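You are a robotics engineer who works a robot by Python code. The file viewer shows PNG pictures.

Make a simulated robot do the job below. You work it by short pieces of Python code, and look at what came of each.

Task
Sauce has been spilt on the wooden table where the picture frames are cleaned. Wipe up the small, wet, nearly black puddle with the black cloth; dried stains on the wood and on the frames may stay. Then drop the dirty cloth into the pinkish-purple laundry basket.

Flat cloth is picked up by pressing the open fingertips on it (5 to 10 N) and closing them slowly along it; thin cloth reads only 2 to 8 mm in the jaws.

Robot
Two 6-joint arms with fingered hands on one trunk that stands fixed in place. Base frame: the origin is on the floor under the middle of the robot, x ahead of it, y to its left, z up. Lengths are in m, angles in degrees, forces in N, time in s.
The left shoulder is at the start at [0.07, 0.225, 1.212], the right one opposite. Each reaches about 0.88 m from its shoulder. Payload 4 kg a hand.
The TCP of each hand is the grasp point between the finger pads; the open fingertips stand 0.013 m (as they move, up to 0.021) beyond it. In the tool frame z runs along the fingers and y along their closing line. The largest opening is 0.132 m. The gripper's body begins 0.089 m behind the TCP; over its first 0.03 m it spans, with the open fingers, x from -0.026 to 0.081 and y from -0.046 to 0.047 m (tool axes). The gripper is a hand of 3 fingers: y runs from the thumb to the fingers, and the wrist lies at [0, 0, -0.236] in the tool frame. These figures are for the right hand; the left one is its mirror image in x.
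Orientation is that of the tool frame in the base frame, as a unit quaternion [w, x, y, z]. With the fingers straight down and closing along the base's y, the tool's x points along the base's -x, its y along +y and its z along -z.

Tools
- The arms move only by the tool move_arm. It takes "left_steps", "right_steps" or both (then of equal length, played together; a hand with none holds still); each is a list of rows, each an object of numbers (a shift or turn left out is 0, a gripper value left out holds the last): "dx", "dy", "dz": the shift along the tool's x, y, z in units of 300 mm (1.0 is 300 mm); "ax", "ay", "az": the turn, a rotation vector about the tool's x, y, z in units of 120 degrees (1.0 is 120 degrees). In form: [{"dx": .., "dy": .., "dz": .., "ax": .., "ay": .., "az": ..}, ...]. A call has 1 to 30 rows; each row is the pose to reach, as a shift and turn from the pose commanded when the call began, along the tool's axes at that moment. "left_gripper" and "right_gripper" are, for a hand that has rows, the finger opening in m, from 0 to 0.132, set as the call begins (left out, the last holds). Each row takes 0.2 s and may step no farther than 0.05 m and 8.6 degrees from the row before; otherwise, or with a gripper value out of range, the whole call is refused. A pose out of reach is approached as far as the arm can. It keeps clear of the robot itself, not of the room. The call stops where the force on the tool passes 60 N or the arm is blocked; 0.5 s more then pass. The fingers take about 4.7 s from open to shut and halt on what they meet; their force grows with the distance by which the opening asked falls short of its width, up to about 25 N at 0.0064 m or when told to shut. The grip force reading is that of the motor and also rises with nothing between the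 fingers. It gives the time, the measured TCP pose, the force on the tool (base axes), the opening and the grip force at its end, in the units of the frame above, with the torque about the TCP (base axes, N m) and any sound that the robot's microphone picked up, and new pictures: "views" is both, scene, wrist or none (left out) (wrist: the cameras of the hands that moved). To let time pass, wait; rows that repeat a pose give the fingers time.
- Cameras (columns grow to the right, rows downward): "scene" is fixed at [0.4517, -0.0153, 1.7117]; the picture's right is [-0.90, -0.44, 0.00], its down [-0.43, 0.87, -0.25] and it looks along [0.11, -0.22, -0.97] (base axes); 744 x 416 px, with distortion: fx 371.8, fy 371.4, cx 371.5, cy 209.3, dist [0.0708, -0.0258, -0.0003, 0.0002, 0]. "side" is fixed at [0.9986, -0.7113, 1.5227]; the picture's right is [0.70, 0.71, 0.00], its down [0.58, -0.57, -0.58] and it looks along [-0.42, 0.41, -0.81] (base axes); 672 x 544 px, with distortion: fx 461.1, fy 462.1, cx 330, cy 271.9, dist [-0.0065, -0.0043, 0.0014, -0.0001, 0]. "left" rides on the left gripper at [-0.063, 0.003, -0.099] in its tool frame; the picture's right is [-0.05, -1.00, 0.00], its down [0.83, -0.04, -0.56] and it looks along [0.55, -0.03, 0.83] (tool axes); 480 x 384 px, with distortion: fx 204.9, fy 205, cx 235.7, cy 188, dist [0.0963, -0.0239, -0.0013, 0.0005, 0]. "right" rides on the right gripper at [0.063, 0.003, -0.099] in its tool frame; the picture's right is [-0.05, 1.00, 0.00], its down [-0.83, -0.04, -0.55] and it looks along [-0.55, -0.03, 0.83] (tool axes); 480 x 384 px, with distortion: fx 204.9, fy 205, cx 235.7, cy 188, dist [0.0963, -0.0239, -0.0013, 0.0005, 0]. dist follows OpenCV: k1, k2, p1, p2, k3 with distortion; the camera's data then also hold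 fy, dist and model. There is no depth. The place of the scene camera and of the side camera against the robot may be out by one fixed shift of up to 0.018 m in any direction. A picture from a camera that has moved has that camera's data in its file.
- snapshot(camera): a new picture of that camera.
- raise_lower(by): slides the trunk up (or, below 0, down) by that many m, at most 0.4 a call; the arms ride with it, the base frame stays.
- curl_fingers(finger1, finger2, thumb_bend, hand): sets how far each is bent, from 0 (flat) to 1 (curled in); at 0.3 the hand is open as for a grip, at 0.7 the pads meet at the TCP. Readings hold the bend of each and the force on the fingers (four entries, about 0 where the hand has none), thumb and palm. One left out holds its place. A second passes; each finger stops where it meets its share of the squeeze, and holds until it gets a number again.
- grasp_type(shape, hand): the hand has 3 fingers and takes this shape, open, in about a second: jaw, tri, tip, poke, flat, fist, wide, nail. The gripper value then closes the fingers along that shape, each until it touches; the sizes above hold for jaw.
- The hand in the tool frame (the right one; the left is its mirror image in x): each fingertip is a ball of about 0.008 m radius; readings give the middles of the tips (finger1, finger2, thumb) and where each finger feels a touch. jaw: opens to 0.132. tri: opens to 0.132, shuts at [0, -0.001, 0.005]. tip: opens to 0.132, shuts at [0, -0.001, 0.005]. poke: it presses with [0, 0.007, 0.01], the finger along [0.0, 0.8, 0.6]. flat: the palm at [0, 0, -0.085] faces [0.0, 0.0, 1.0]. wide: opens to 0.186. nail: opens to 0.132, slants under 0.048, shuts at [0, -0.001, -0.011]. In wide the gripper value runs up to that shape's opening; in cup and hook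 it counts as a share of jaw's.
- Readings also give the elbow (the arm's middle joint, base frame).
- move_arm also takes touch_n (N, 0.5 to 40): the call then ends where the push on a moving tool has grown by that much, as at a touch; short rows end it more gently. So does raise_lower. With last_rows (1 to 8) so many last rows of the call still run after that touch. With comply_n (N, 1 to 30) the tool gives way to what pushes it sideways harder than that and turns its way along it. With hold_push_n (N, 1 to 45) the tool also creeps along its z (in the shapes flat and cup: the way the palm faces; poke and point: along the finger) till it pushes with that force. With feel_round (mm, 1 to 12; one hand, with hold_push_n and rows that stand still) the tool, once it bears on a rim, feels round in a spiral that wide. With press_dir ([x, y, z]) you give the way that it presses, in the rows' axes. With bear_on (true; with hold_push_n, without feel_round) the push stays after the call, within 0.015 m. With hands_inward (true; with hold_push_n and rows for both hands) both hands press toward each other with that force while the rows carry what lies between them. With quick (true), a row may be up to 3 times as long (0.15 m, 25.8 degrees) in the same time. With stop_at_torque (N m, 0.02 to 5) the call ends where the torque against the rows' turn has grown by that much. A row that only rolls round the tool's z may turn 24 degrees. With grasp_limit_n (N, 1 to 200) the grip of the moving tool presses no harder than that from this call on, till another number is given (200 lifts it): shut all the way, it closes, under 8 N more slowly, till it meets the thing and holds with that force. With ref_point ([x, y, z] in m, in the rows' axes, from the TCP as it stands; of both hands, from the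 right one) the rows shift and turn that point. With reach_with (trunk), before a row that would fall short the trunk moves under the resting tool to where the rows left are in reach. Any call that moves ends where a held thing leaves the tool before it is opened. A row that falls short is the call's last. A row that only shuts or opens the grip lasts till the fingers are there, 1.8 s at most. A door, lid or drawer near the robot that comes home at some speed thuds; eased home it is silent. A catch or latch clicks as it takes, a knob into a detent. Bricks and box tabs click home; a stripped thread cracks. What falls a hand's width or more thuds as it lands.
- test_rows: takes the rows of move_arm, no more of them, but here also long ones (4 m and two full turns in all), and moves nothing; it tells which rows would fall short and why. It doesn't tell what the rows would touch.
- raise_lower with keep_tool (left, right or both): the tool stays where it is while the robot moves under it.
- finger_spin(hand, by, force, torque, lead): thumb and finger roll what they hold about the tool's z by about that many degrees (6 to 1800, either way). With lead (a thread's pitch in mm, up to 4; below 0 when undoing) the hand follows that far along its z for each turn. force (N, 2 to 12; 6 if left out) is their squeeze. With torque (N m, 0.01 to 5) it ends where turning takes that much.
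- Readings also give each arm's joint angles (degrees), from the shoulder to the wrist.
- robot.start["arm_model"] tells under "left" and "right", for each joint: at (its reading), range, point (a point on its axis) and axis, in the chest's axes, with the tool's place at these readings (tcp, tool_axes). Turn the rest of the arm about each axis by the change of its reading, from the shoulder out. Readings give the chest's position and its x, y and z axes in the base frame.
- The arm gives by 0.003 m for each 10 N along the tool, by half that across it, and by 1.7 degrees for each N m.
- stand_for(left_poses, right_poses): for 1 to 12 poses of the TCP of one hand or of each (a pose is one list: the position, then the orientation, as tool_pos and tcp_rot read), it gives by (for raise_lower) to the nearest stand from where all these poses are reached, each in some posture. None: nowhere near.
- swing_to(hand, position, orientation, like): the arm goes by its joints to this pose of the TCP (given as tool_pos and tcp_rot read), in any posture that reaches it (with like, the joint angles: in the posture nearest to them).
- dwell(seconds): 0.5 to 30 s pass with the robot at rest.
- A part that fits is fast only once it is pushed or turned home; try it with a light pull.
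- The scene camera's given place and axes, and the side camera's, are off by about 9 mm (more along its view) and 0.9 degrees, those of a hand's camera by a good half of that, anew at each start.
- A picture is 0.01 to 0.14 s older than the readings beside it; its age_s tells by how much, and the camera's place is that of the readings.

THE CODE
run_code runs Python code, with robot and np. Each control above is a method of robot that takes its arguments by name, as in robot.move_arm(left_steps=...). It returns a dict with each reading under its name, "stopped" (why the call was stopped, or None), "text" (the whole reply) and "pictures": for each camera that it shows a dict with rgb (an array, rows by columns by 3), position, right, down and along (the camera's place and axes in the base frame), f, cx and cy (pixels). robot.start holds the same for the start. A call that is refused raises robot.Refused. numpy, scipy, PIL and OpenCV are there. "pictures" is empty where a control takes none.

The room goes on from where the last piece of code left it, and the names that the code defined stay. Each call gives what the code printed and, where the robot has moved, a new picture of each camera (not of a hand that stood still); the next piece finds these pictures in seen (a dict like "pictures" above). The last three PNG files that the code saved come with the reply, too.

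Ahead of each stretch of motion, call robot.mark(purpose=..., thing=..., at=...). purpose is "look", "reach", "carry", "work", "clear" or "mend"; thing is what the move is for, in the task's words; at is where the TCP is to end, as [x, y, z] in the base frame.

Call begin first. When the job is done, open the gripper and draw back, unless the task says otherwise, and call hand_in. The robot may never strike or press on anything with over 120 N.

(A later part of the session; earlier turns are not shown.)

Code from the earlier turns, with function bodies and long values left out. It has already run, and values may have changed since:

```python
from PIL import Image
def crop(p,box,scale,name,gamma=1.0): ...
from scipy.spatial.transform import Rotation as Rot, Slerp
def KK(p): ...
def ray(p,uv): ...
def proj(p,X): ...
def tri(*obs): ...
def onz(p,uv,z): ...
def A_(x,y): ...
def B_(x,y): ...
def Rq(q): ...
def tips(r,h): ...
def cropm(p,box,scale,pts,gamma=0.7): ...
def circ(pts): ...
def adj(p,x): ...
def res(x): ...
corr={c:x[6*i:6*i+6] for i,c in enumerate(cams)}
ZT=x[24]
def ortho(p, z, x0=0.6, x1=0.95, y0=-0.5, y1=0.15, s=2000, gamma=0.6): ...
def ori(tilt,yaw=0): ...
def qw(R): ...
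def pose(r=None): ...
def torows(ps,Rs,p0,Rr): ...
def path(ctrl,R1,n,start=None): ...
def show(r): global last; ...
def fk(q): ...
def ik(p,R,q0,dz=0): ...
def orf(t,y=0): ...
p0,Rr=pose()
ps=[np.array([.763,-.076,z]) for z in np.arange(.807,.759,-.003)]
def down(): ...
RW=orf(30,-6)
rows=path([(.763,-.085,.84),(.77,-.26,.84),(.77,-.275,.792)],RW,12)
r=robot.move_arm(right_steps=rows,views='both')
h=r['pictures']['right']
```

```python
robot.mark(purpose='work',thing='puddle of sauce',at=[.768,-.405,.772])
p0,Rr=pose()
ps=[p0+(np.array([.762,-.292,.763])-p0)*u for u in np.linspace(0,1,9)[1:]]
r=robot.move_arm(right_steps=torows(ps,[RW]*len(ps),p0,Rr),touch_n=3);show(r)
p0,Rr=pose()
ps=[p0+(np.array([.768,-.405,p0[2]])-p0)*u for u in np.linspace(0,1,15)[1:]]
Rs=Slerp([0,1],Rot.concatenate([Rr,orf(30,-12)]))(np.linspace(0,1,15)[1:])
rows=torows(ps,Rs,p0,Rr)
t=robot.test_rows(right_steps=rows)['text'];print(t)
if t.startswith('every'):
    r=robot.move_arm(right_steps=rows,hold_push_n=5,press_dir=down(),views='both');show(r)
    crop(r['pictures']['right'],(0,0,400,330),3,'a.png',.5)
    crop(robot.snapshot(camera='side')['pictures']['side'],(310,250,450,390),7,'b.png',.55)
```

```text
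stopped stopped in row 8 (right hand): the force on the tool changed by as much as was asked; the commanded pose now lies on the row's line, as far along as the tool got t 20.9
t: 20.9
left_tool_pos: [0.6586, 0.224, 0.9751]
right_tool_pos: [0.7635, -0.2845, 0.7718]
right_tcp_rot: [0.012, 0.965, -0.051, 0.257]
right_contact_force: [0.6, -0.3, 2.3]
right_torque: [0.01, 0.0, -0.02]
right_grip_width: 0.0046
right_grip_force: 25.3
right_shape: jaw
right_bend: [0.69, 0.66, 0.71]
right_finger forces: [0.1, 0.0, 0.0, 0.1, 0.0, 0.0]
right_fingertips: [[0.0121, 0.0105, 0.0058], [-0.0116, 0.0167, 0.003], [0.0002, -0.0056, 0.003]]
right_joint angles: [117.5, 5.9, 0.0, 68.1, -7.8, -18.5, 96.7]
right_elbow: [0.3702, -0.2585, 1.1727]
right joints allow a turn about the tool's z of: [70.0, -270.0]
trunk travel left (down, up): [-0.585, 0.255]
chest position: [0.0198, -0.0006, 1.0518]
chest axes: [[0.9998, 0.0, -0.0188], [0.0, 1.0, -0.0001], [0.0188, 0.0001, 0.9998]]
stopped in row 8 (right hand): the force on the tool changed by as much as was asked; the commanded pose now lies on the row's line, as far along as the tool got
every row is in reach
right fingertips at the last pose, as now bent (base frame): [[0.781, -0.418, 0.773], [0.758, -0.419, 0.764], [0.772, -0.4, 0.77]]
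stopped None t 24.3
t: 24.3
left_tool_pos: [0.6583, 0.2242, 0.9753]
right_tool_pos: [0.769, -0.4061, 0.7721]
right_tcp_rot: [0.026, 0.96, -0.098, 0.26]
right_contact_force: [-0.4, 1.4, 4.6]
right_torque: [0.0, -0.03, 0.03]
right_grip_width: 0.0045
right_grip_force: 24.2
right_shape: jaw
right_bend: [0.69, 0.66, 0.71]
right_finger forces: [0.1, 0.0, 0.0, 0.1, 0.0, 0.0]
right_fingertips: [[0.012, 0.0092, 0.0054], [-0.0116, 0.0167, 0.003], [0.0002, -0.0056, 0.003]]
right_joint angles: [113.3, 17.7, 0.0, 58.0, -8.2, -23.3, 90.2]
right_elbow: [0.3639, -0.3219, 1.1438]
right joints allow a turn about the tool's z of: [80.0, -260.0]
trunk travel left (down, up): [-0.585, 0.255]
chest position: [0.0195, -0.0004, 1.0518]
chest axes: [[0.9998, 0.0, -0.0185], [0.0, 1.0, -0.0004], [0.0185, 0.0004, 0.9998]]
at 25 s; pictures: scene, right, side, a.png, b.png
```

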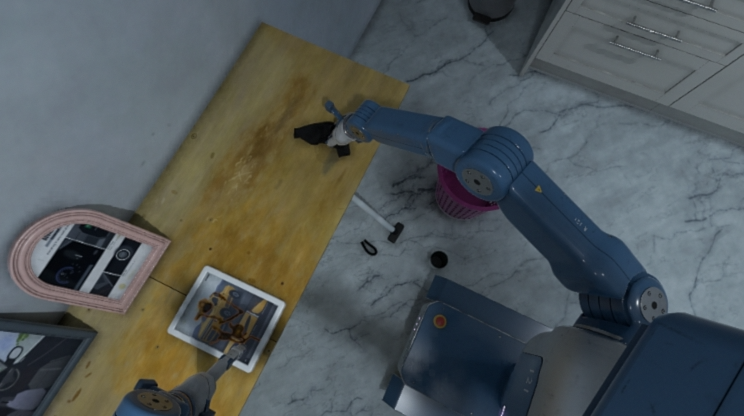

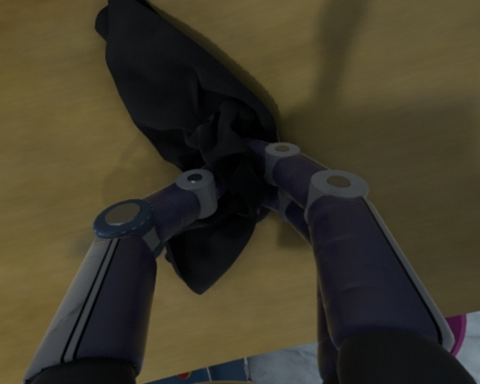

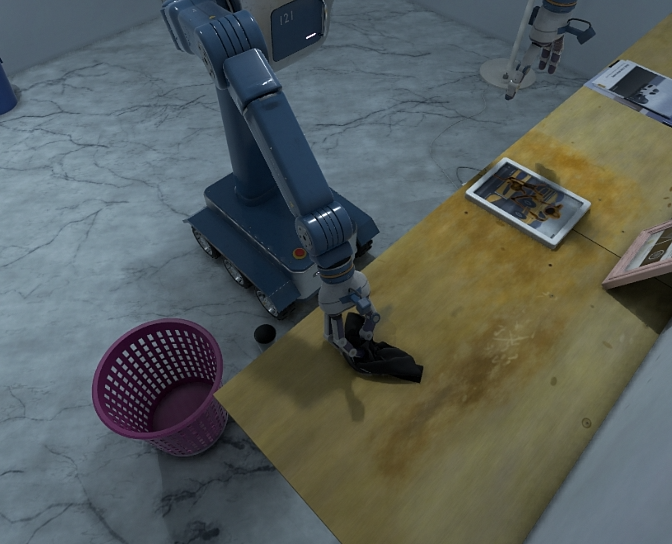

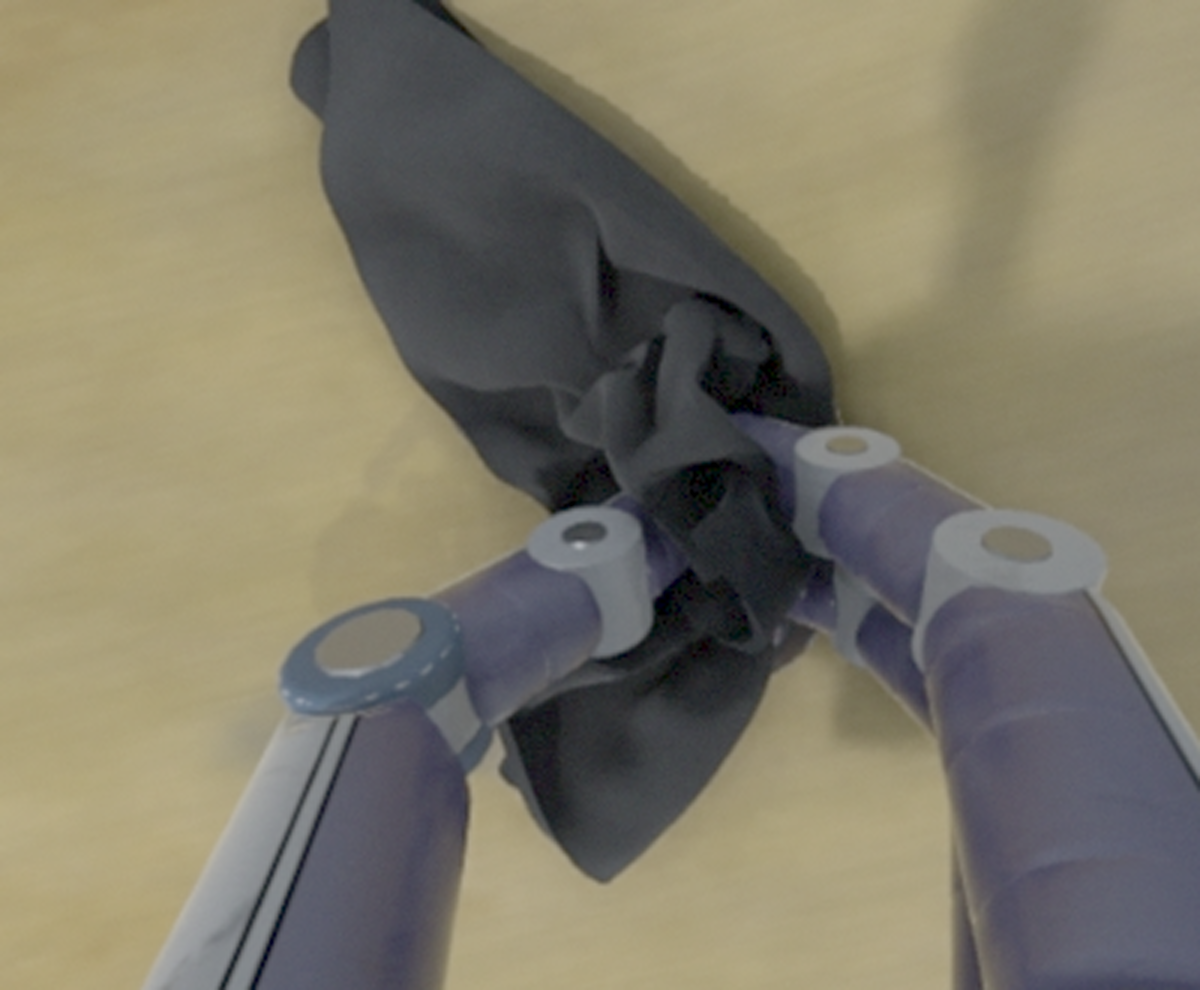

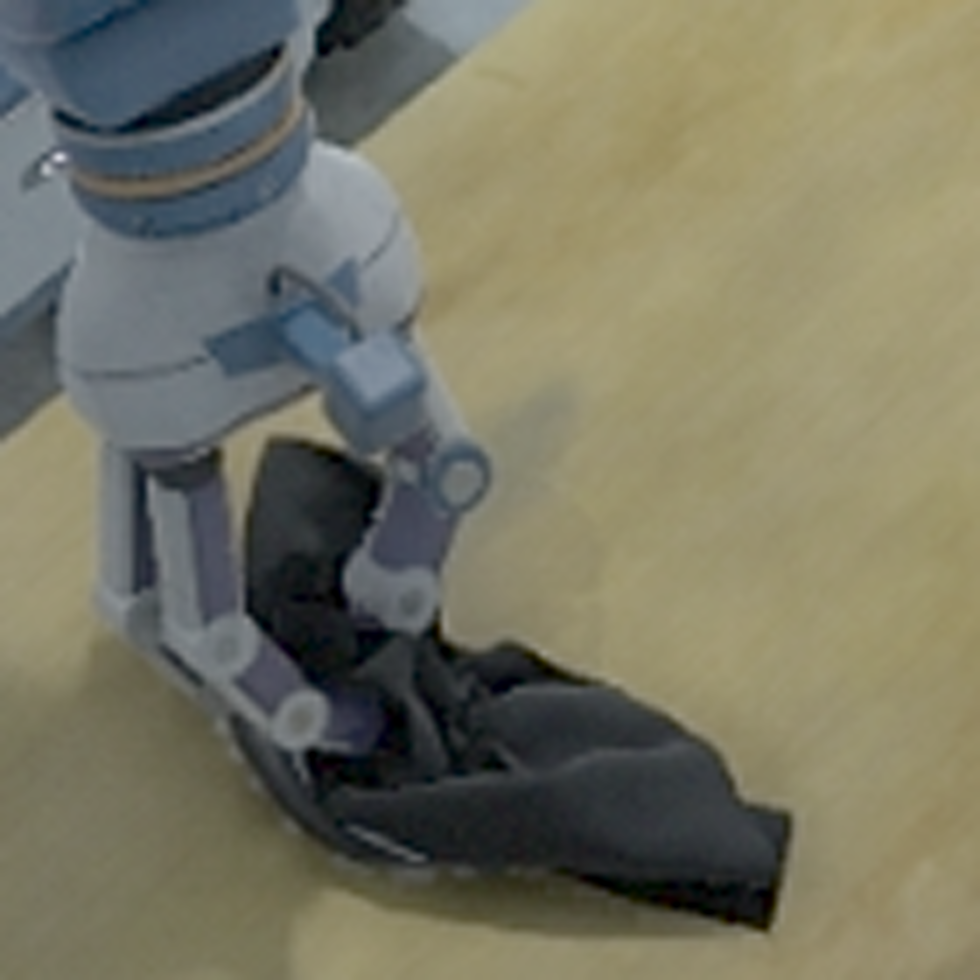

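```python
def wide(hp,box=(.70,.86,-.48,-.28),s=4000,g=.55): return ortho(hp,ZT,*box,s,g)
def snap(c):
    p=robot.snapshot(camera=c)['pictures'][c]
    return adj(p,corr[c]) if c in('scene','side') else p
b1=np.hstack([wide(seen['right']),wide(adj(seen['side'],corr['side']))])
robot.mark(purpose='work',thing='puddle of sauce',at=[.769,-.406,.772])
r=robot.dwell(seconds=2.0);last=r;print(r['right_contact_force'],r['right_tool_pos'])
b2=np.hstack([wide(snap('right')),wide(snap('side'))])
Image.fromarray(np.vstack([b1,b2])).save('a.png')
```

```text
[1.1, 0.6, 5.1] [0.7691, -0.406, 0.7721]
at 28 s; pictures: scene, side, a.png
```

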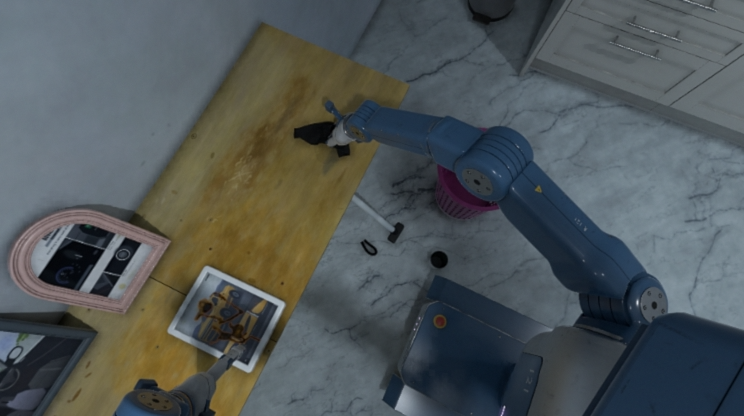

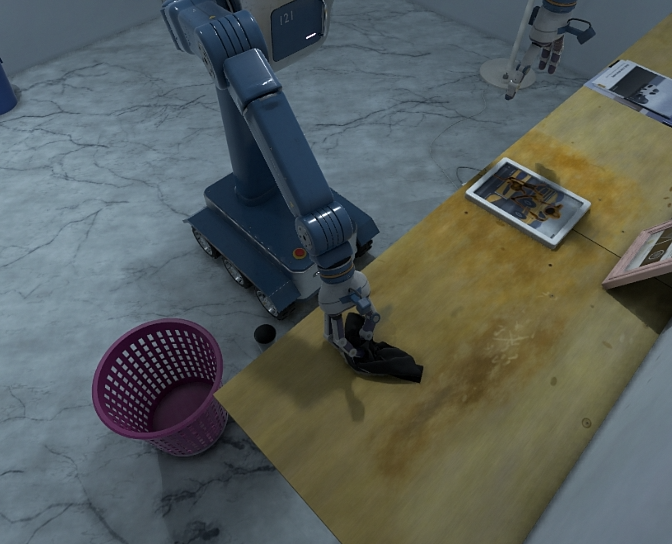

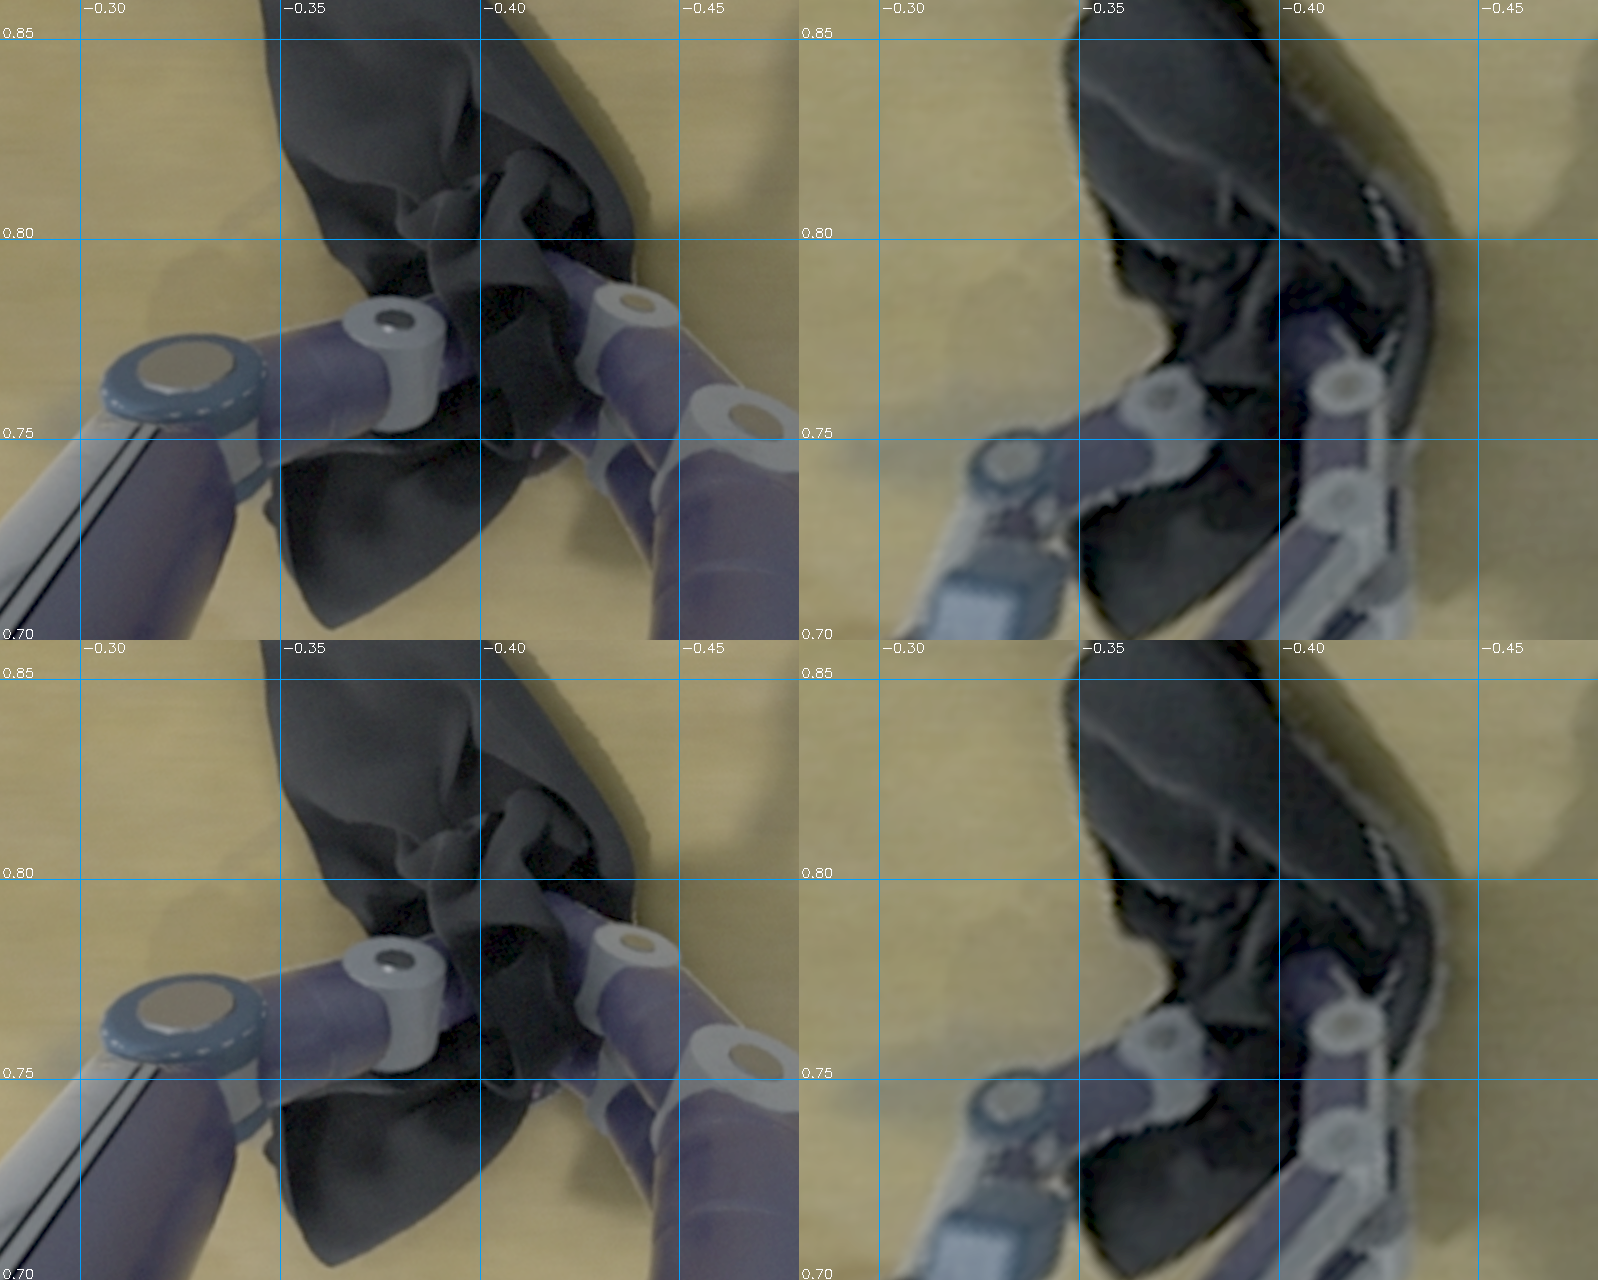

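```python
RW=orf(30,-14)
rows=path([(.769,-.40,.83),(.769,-.46,.83),(.769,-.458,.79)],RW,8)
t=robot.test_rows(right_steps=rows)['text'];print(t)
robot.mark(purpose='work',thing='puddle of sauce',at=[.769,-.45,.772])
r=robot.move_arm(right_steps=rows,views='wrist');show(r)
s_=snap('side')
Image.fromarray(np.hstack([wide(r['pictures']['right'],(.68,.88,-.5,-.3)),wide(s_,(.68,.88,-.5,-.3))])).save('a.png')
crop(s_,(300,270,440,410),7,'b.png',.55)
```

```text
every row is in reach
right fingertips at the last pose, as now bent (base frame): [[0.78, -0.47, 0.787], [0.757, -0.471, 0.778], [0.772, -0.452, 0.784]]
stopped None t 30.4
t: 30.4
left_tool_pos: [0.6593, 0.2249, 0.9747]
right_tool_pos: [0.7691, -0.4581, 0.787]
right_tcp_rot: [0.031, 0.96, -0.118, 0.254]
right_contact_force: [0.0, 0.3, -0.2]
right_torque: [-0.03, 0.02, -0.01]
right_grip_width: 0.0048
right_grip_force: 25.1
right_shape: jaw
right_bend: [0.69, 0.66, 0.71]
right_finger forces: [0.0, 0.0, 0.0, 0.1, 0.0, 0.0]
right_fingertips: [[0.012, 0.01, 0.006], [-0.0116, 0.0167, 0.003], [0.0002, -0.0056, 0.003]]
right_joint angles: [112.0, 22.0, 0.0, 50.6, -6.7, -29.6, 86.3]
right_elbow: [0.358, -0.3455, 1.1381]
right joints allow a turn about the tool's z of: [80.0, -250.0]
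trunk travel left (down, up): [-0.585, 0.255]
chest position: [0.0198, -0.0009, 1.0512]
chest axes: [[0.9998, 0.0, -0.0194], [0.0, 1.0, 0.0001], [0.0194, -0.0001, 0.9998]]
at 31 s; pictures: scene, right, side, a.png, b.png
```

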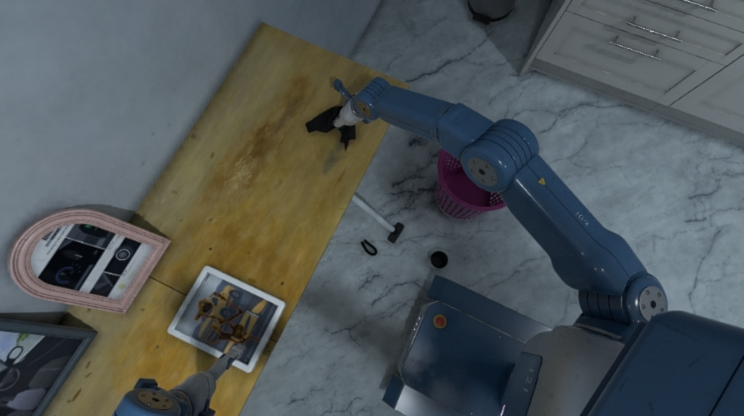

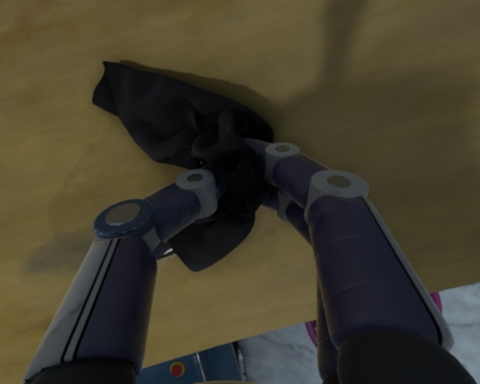

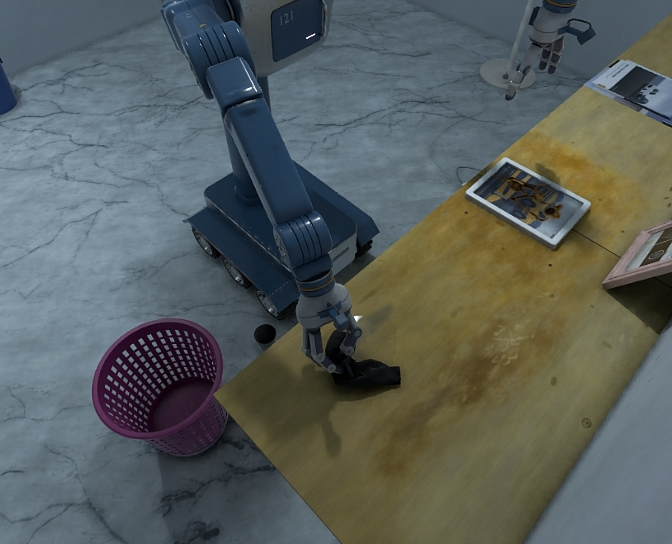

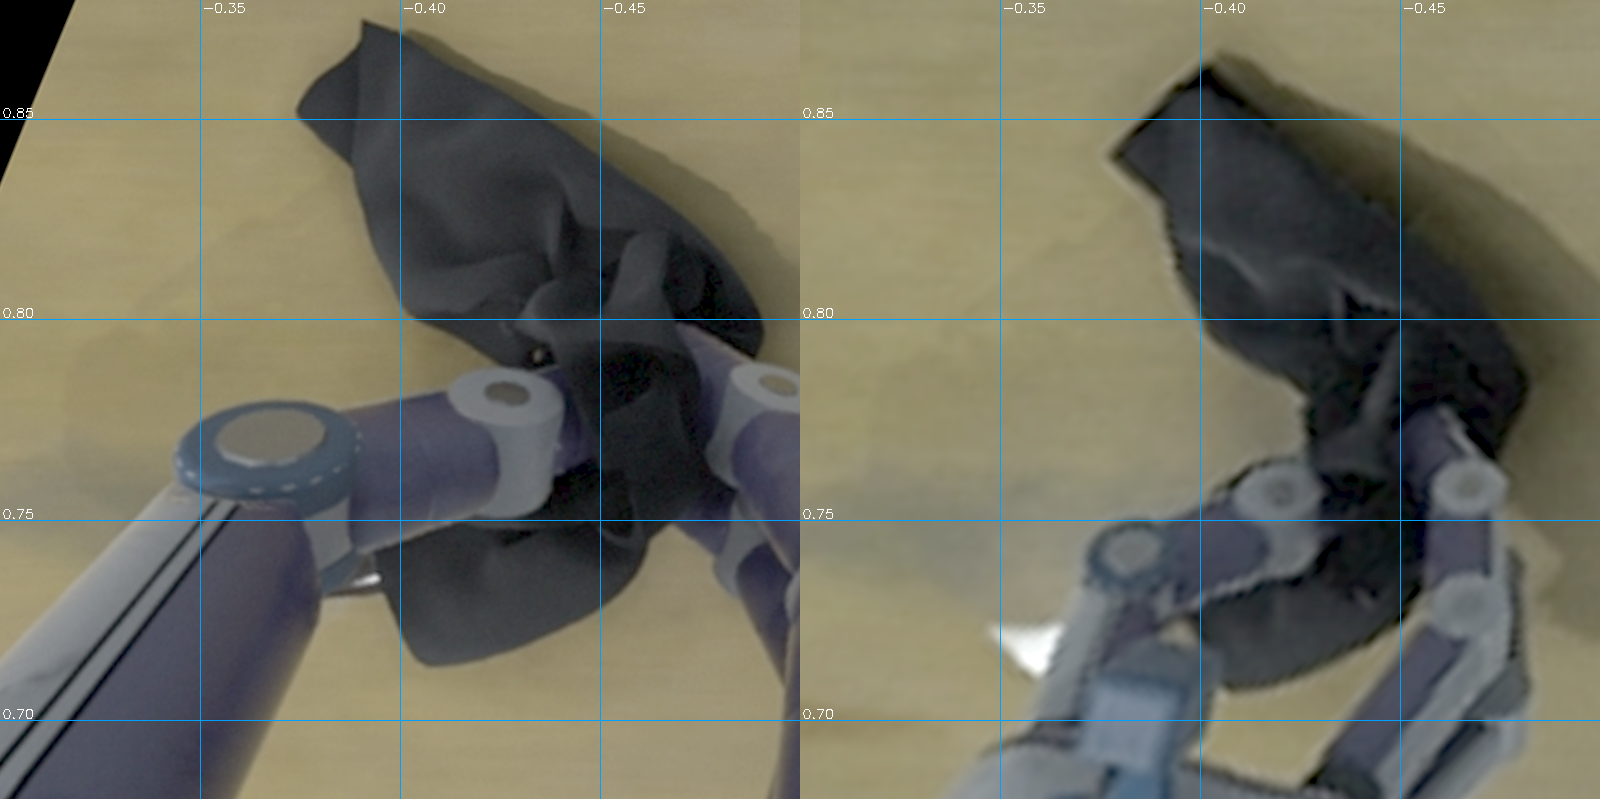

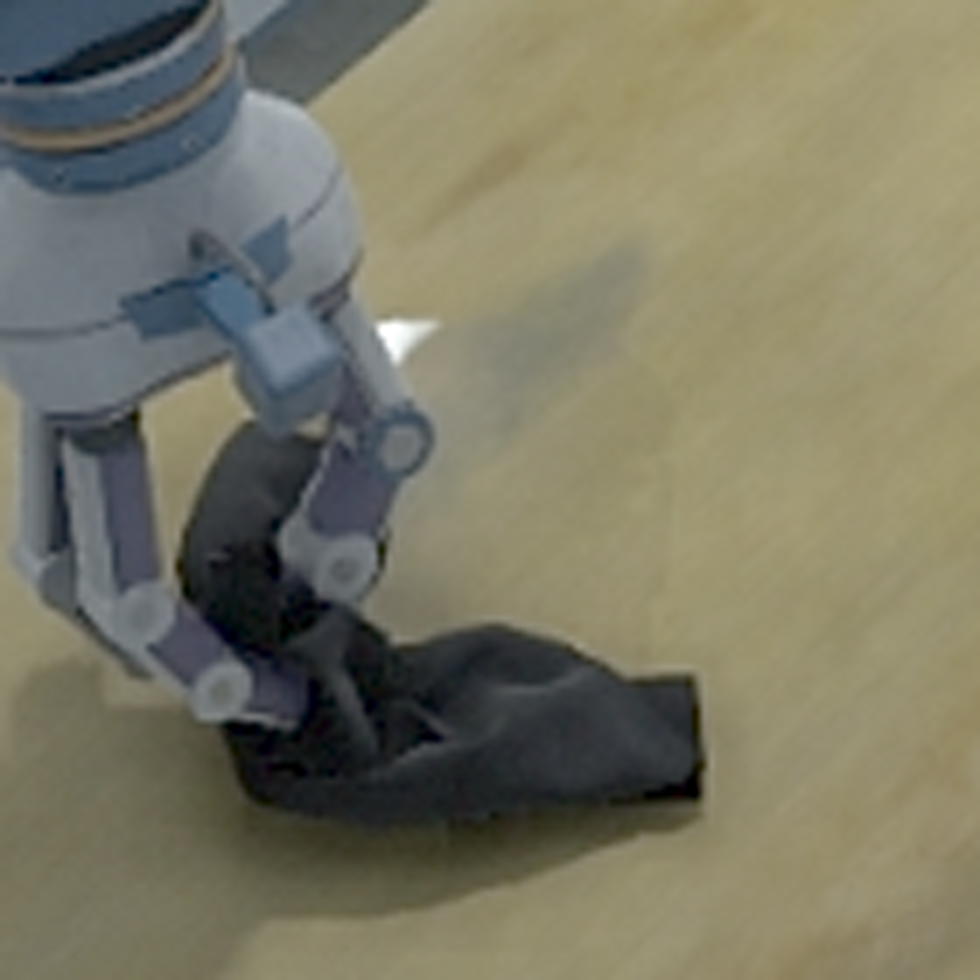

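```python
robot.mark(purpose='work',thing='puddle of sauce',at=[.765,-.30,.772])
p0,Rr=pose()
ps=[p0+(np.array([.768,-.452,.764])-p0)*u for u in np.linspace(0,1,8)[1:]]
r=robot.move_arm(right_steps=torows(ps,[RW]*len(ps),p0,Rr),touch_n=3);last=r;print(r['stopped'],r['right_tool_pos'],r['right_contact_force'])
p0,Rr=pose()
U=np.linspace(0,1,31)[1:]
ps=[p0+(np.array([.764,-.30,p0[2]])-p0)*(.6*u+.4*u*u) for u in U]
Rs=Slerp([0,1],Rot.concatenate([Rr,orf(30,-10)]))(U)
r=robot.move_arm(right_steps=torows(ps,Rs,p0,Rr),hold_push_n=6,press_dir=down(),views='wrist');show(r)
s_=snap('side')
B=(.67,.88,-.5,-.22)
Image.fromarray(np.hstack([wide(r['pictures']['right'],B,3000),wide(s_,B,3000)])).save('a.png')
crop(s_,(320,260,460,400),7,'b.png',.55)
```

```text
stopped in row 6 (right hand): the force on the tool changed by as much as was asked; the commanded pose now lies on the row's line, as far along as the tool got [0.7689, -0.4541, 0.7745] [0.5, -0.6, 2.7]
stopped None t 39.1
t: 39.1
left_tool_pos: [0.6591, 0.224, 0.9756]
right_tool_pos: [0.763, -0.3003, 0.7725]
right_tcp_rot: [0.024, 0.961, -0.085, 0.26]
right_contact_force: [-0.1, -1.5, 5.3]
right_torque: [-0.1, 0.06, 0.01]
right_grip_width: 0.0048
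right_grip_force: 25.0
right_shape: jaw
right_bend: [0.69, 0.66, 0.71]
right_finger forces: [0.0, 0.1, 0.0, 0.0, 0.0, 0.0]
right_fingertips: [[0.012, 0.01, 0.006], [-0.0116, 0.0167, 0.003], [0.0002, -0.0056, 0.003]]
right_joint angles: [117.2, 6.6, 0.0, 67.7, -15.0, -18.6, 106.4]
right_elbow: [0.3701, -0.2651, 1.1733]
right joints allow a turn about the tool's z of: [70.0, -270.0]
trunk travel left (down, up): [-0.585, 0.255]
chest position: [0.0192, 0.0, 1.0517]
chest axes: [[0.9998, 0.0, -0.0184], [0.0, 1.0, -0.0002], [0.0184, 0.0002, 0.9998]]
at 39 s; pictures: scene, right, side, a.png, b.png
```

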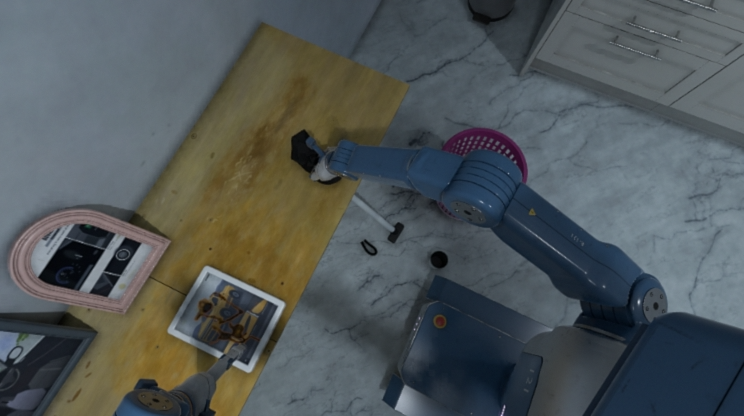

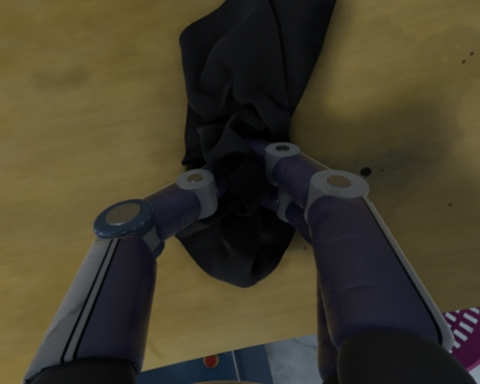

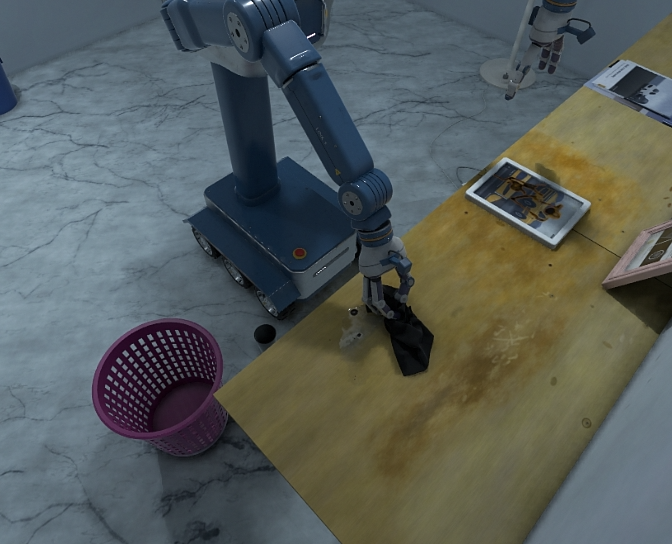

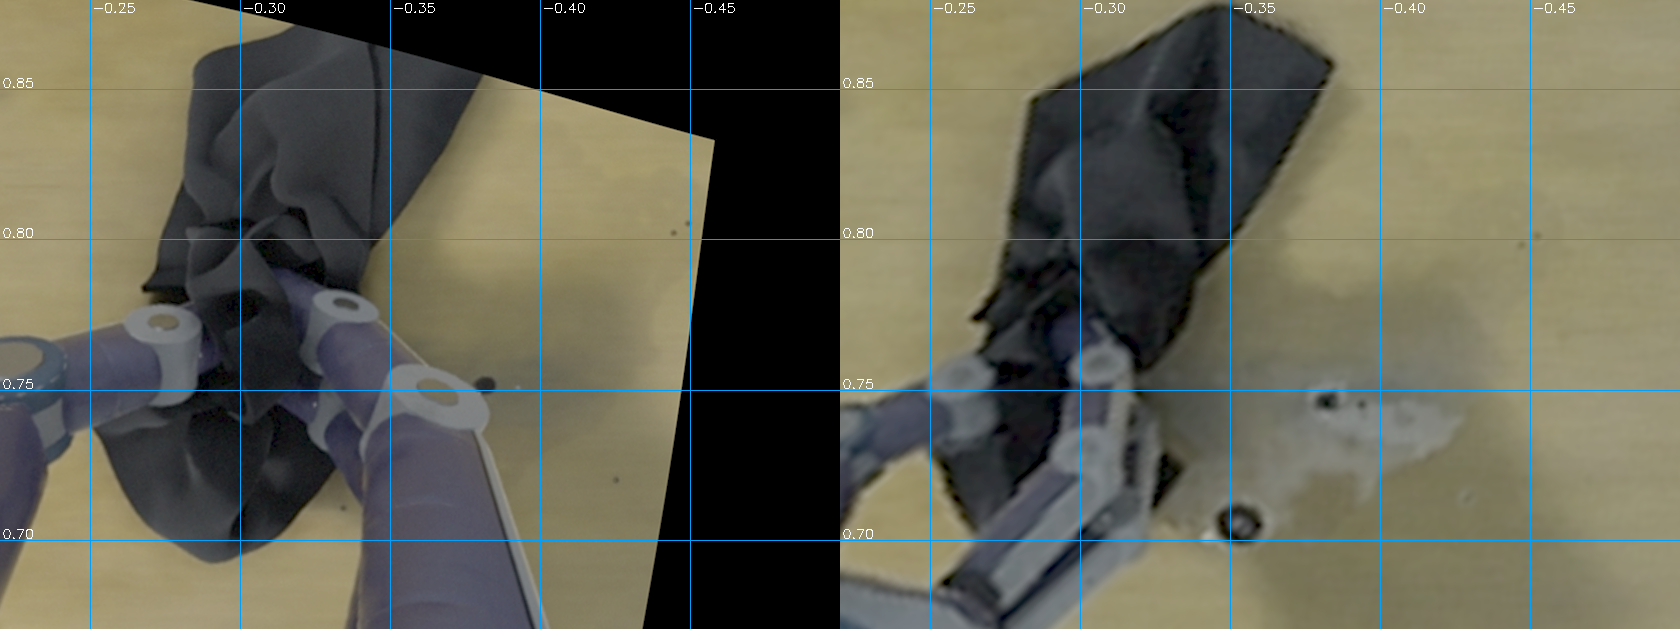

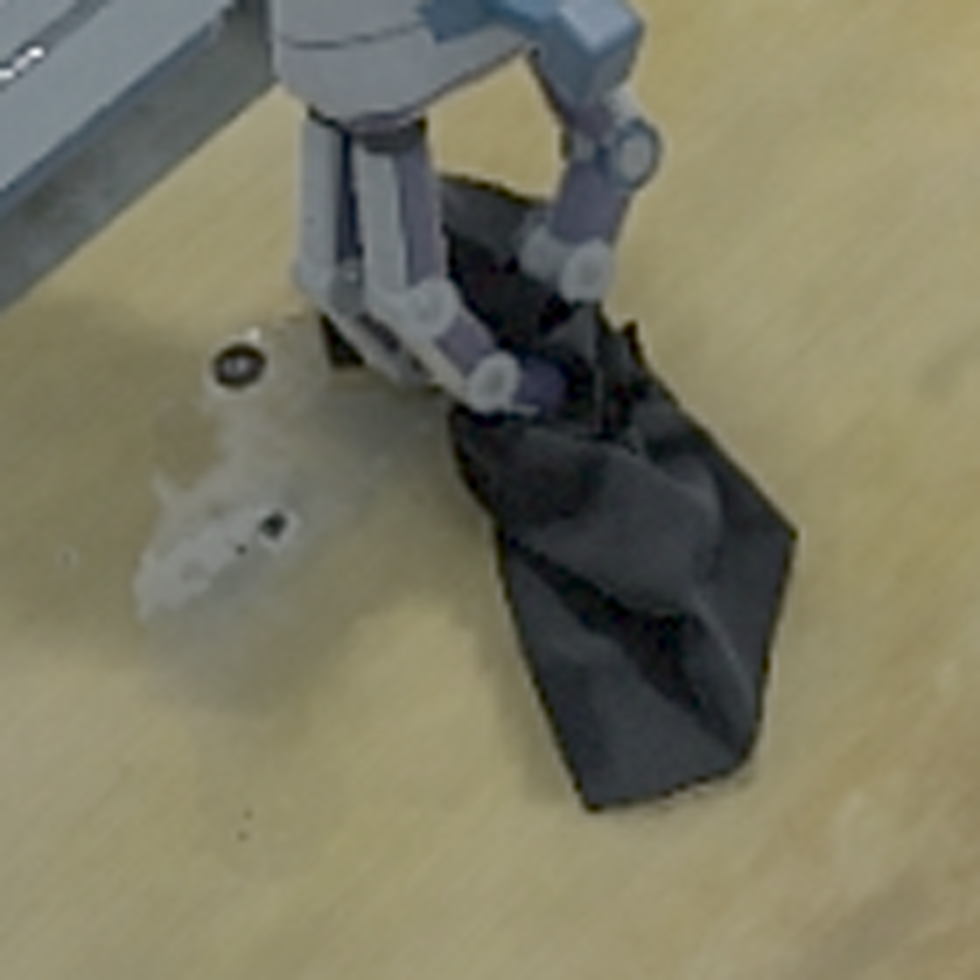

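```python
RW=orf(30,-35)
rows=path([(.763,-.30,.82),(.73,-.295,.86),(.715,-.29,.88)],RW,10)
t=robot.test_rows(right_steps=rows)['text'];print(t)
robot.mark(purpose='work',thing='puddle of sauce',at=[.715,-.29,.88])
r=robot.move_arm(right_steps=rows,views='wrist');show(r)
s_=snap('side')
B=(.64,.88,-.5,-.22)
Image.fromarray(np.hstack([wide(r['pictures']['right'],B,3000),wide(s_,B,3000)])).save('a.png')
crop(s_,(300,210,480,400),6,'b.png',.55)
```

```text
every row is in reach
right fingertips at the last pose, as now bent (base frame): [[0.721, -0.306, 0.876], [0.7, -0.298, 0.867], [0.721, -0.286, 0.873]]
stopped None t 42.4
t: 42.4
left_tool_pos: [0.6583, 0.2235, 0.975]
right_tool_pos: [0.7179, -0.289, 0.8755]
right_tcp_rot: [0.077, 0.921, -0.29, 0.247]
right_contact_force: [-0.3, 0.0, 0.2]
right_torque: [-0.01, 0.0, 0.04]
right_grip_width: 0.0046
right_grip_force: 24.7
right_shape: jaw
right_bend: [0.69, 0.66, 0.71]
right_finger forces: [0.0, 0.0, 0.1, 0.0, 0.1, 0.0]
right_fingertips: [[0.012, 0.01, 0.006], [-0.0116, 0.0167, 0.003], [0.0002, -0.0043, 0.0031]]
right_joint angles: [133.7, -0.4, 0.0, 79.4, -32.2, -32.1, 149.7]
right_elbow: [0.3216, -0.2252, 1.2536]
right joints allow a turn about the tool's z of: [20.0, -320.0]
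trunk travel left (down, up): [-0.585, 0.255]
chest position: [0.0198, 0.0012, 1.052]
chest axes: [[0.9998, 0.0, -0.0193], [0.0, 1.0, 0.0], [0.0193, 0.0, 0.9998]]
at 43 s; pictures: scene, right, side, a.png, b.png
```

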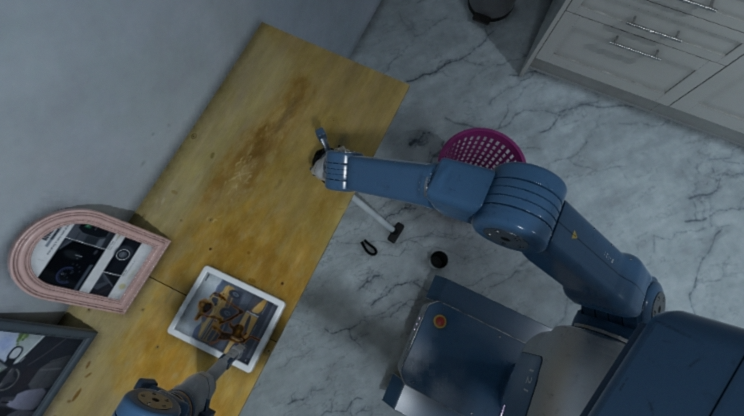

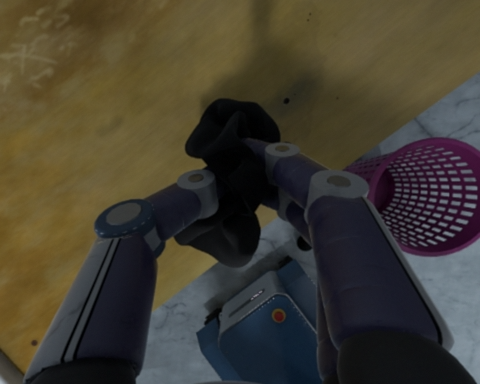

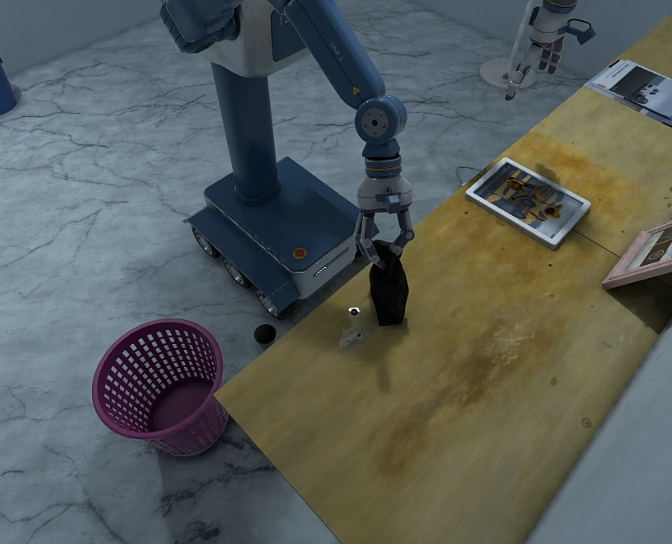

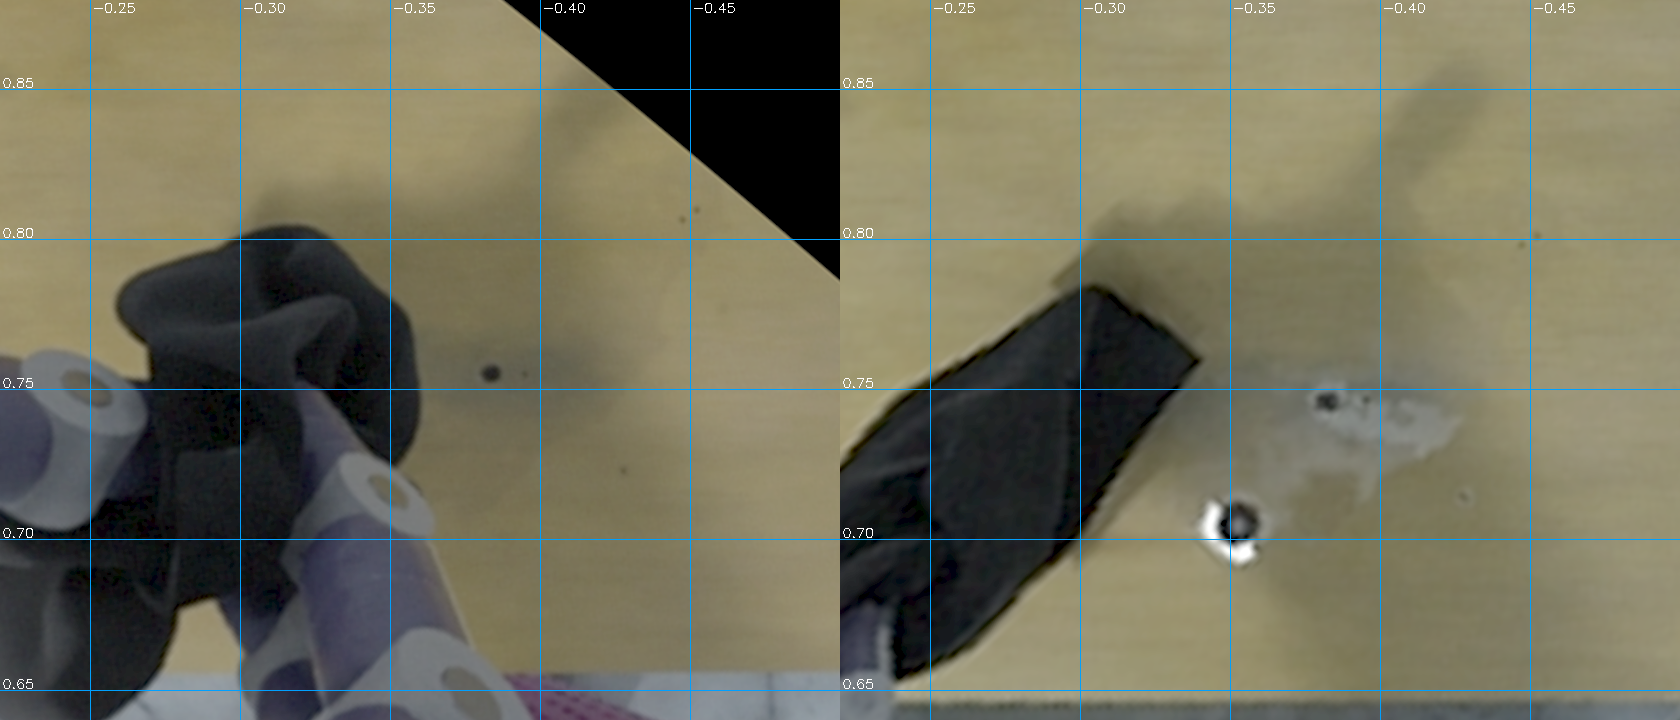

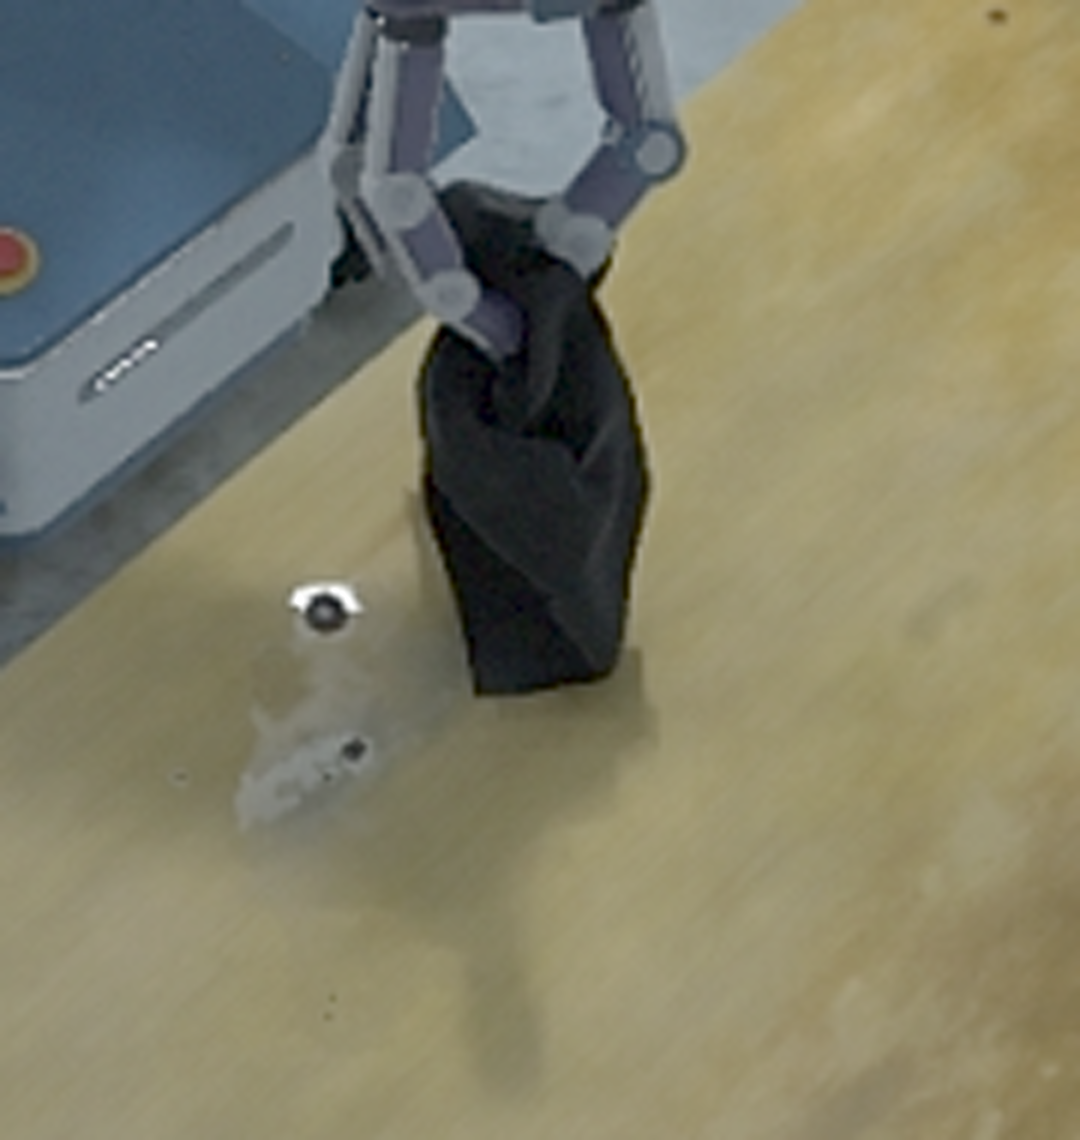

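```python
from scipy.interpolate import CubicSpline
from scipy.spatial.transform import RotationSpline
def spl(keys):
    # keys: (row index, position, rotation)
    p0,Rr=pose()
    T=[0]+[k[0] for k in keys]
    cs=CubicSpline(T,[p0]+[np.array(k[1],float) for k in keys],bc_type='natural')
    rs=Slerp(T,Rot.concatenate([Rr]+[k[2] for k in keys]))
    t=np.arange(1,T[-1]+1)
    return torows(cs(t),rs(t),p0,Rr)
rows=spl([(5,(.685,-.288,.895),orf(12,-48)),(9,(.693,-.315,.865),orf(12,-52)),(13,(.712,-.35,.825),orf(16,-52))])
t=robot.test_rows(right_steps=rows)['text'];print(t)
if t.startswith('every'):
    robot.mark(purpose='work',thing='puddle of sauce',at=[.715,-.355,.78])
    r=robot.move_arm(right_steps=rows,views='wrist');show(r)
    s_=snap('side')
    Image.fromarray(np.hstack([wide(r['pictures']['right'],B,3000),wide(s_,B,3000)])).save('a.png')
    crop(s_,(280,210,460,400),6,'b.png',.55)
```

```text
every row is in reach
right fingertips at the last pose, as now bent (base frame): [[0.71, -0.368, 0.823], [0.691, -0.353, 0.819], [0.715, -0.349, 0.822]]
stopped None t 48.5
t: 48.5
left_tool_pos: [0.6583, 0.2232, 0.9751]
right_tool_pos: [0.7103, -0.3513, 0.8242]
right_tcp_rot: [0.063, 0.89, -0.435, 0.121]
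right_contact_force: [0.4, 0.2, -0.2]
right_torque: [-0.05, 0.02, 0.07]
right_grip_width: 0.0045
right_grip_force: 24.9
right_shape: jaw
right_bend: [0.69, 0.66, 0.71]
right_finger forces: [0.0, 0.0, 0.0, 0.1, 0.0, 0.0]
right_fingertips: [[0.0117, 0.0097, 0.0062], [-0.0116, 0.0167, 0.003], [0.0002, -0.0043, 0.0031]]
right_joint angles: [120.8, 8.4, 0.0, 59.0, -20.0, -50.9, 145.8]
right_elbow: [0.3633, -0.2724, 1.189]
right joints allow a turn about the tool's z of: [20.0, -310.0]
trunk travel left (down, up): [-0.585, 0.255]
chest position: [0.0198, 0.001, 1.052]
chest axes: [[0.9998, 0.0, -0.0193], [0.0, 1.0, 0.0003], [0.0193, -0.0003, 0.9998]]
at 49 s; pictures: scene, right, side, a.png, b.png
```

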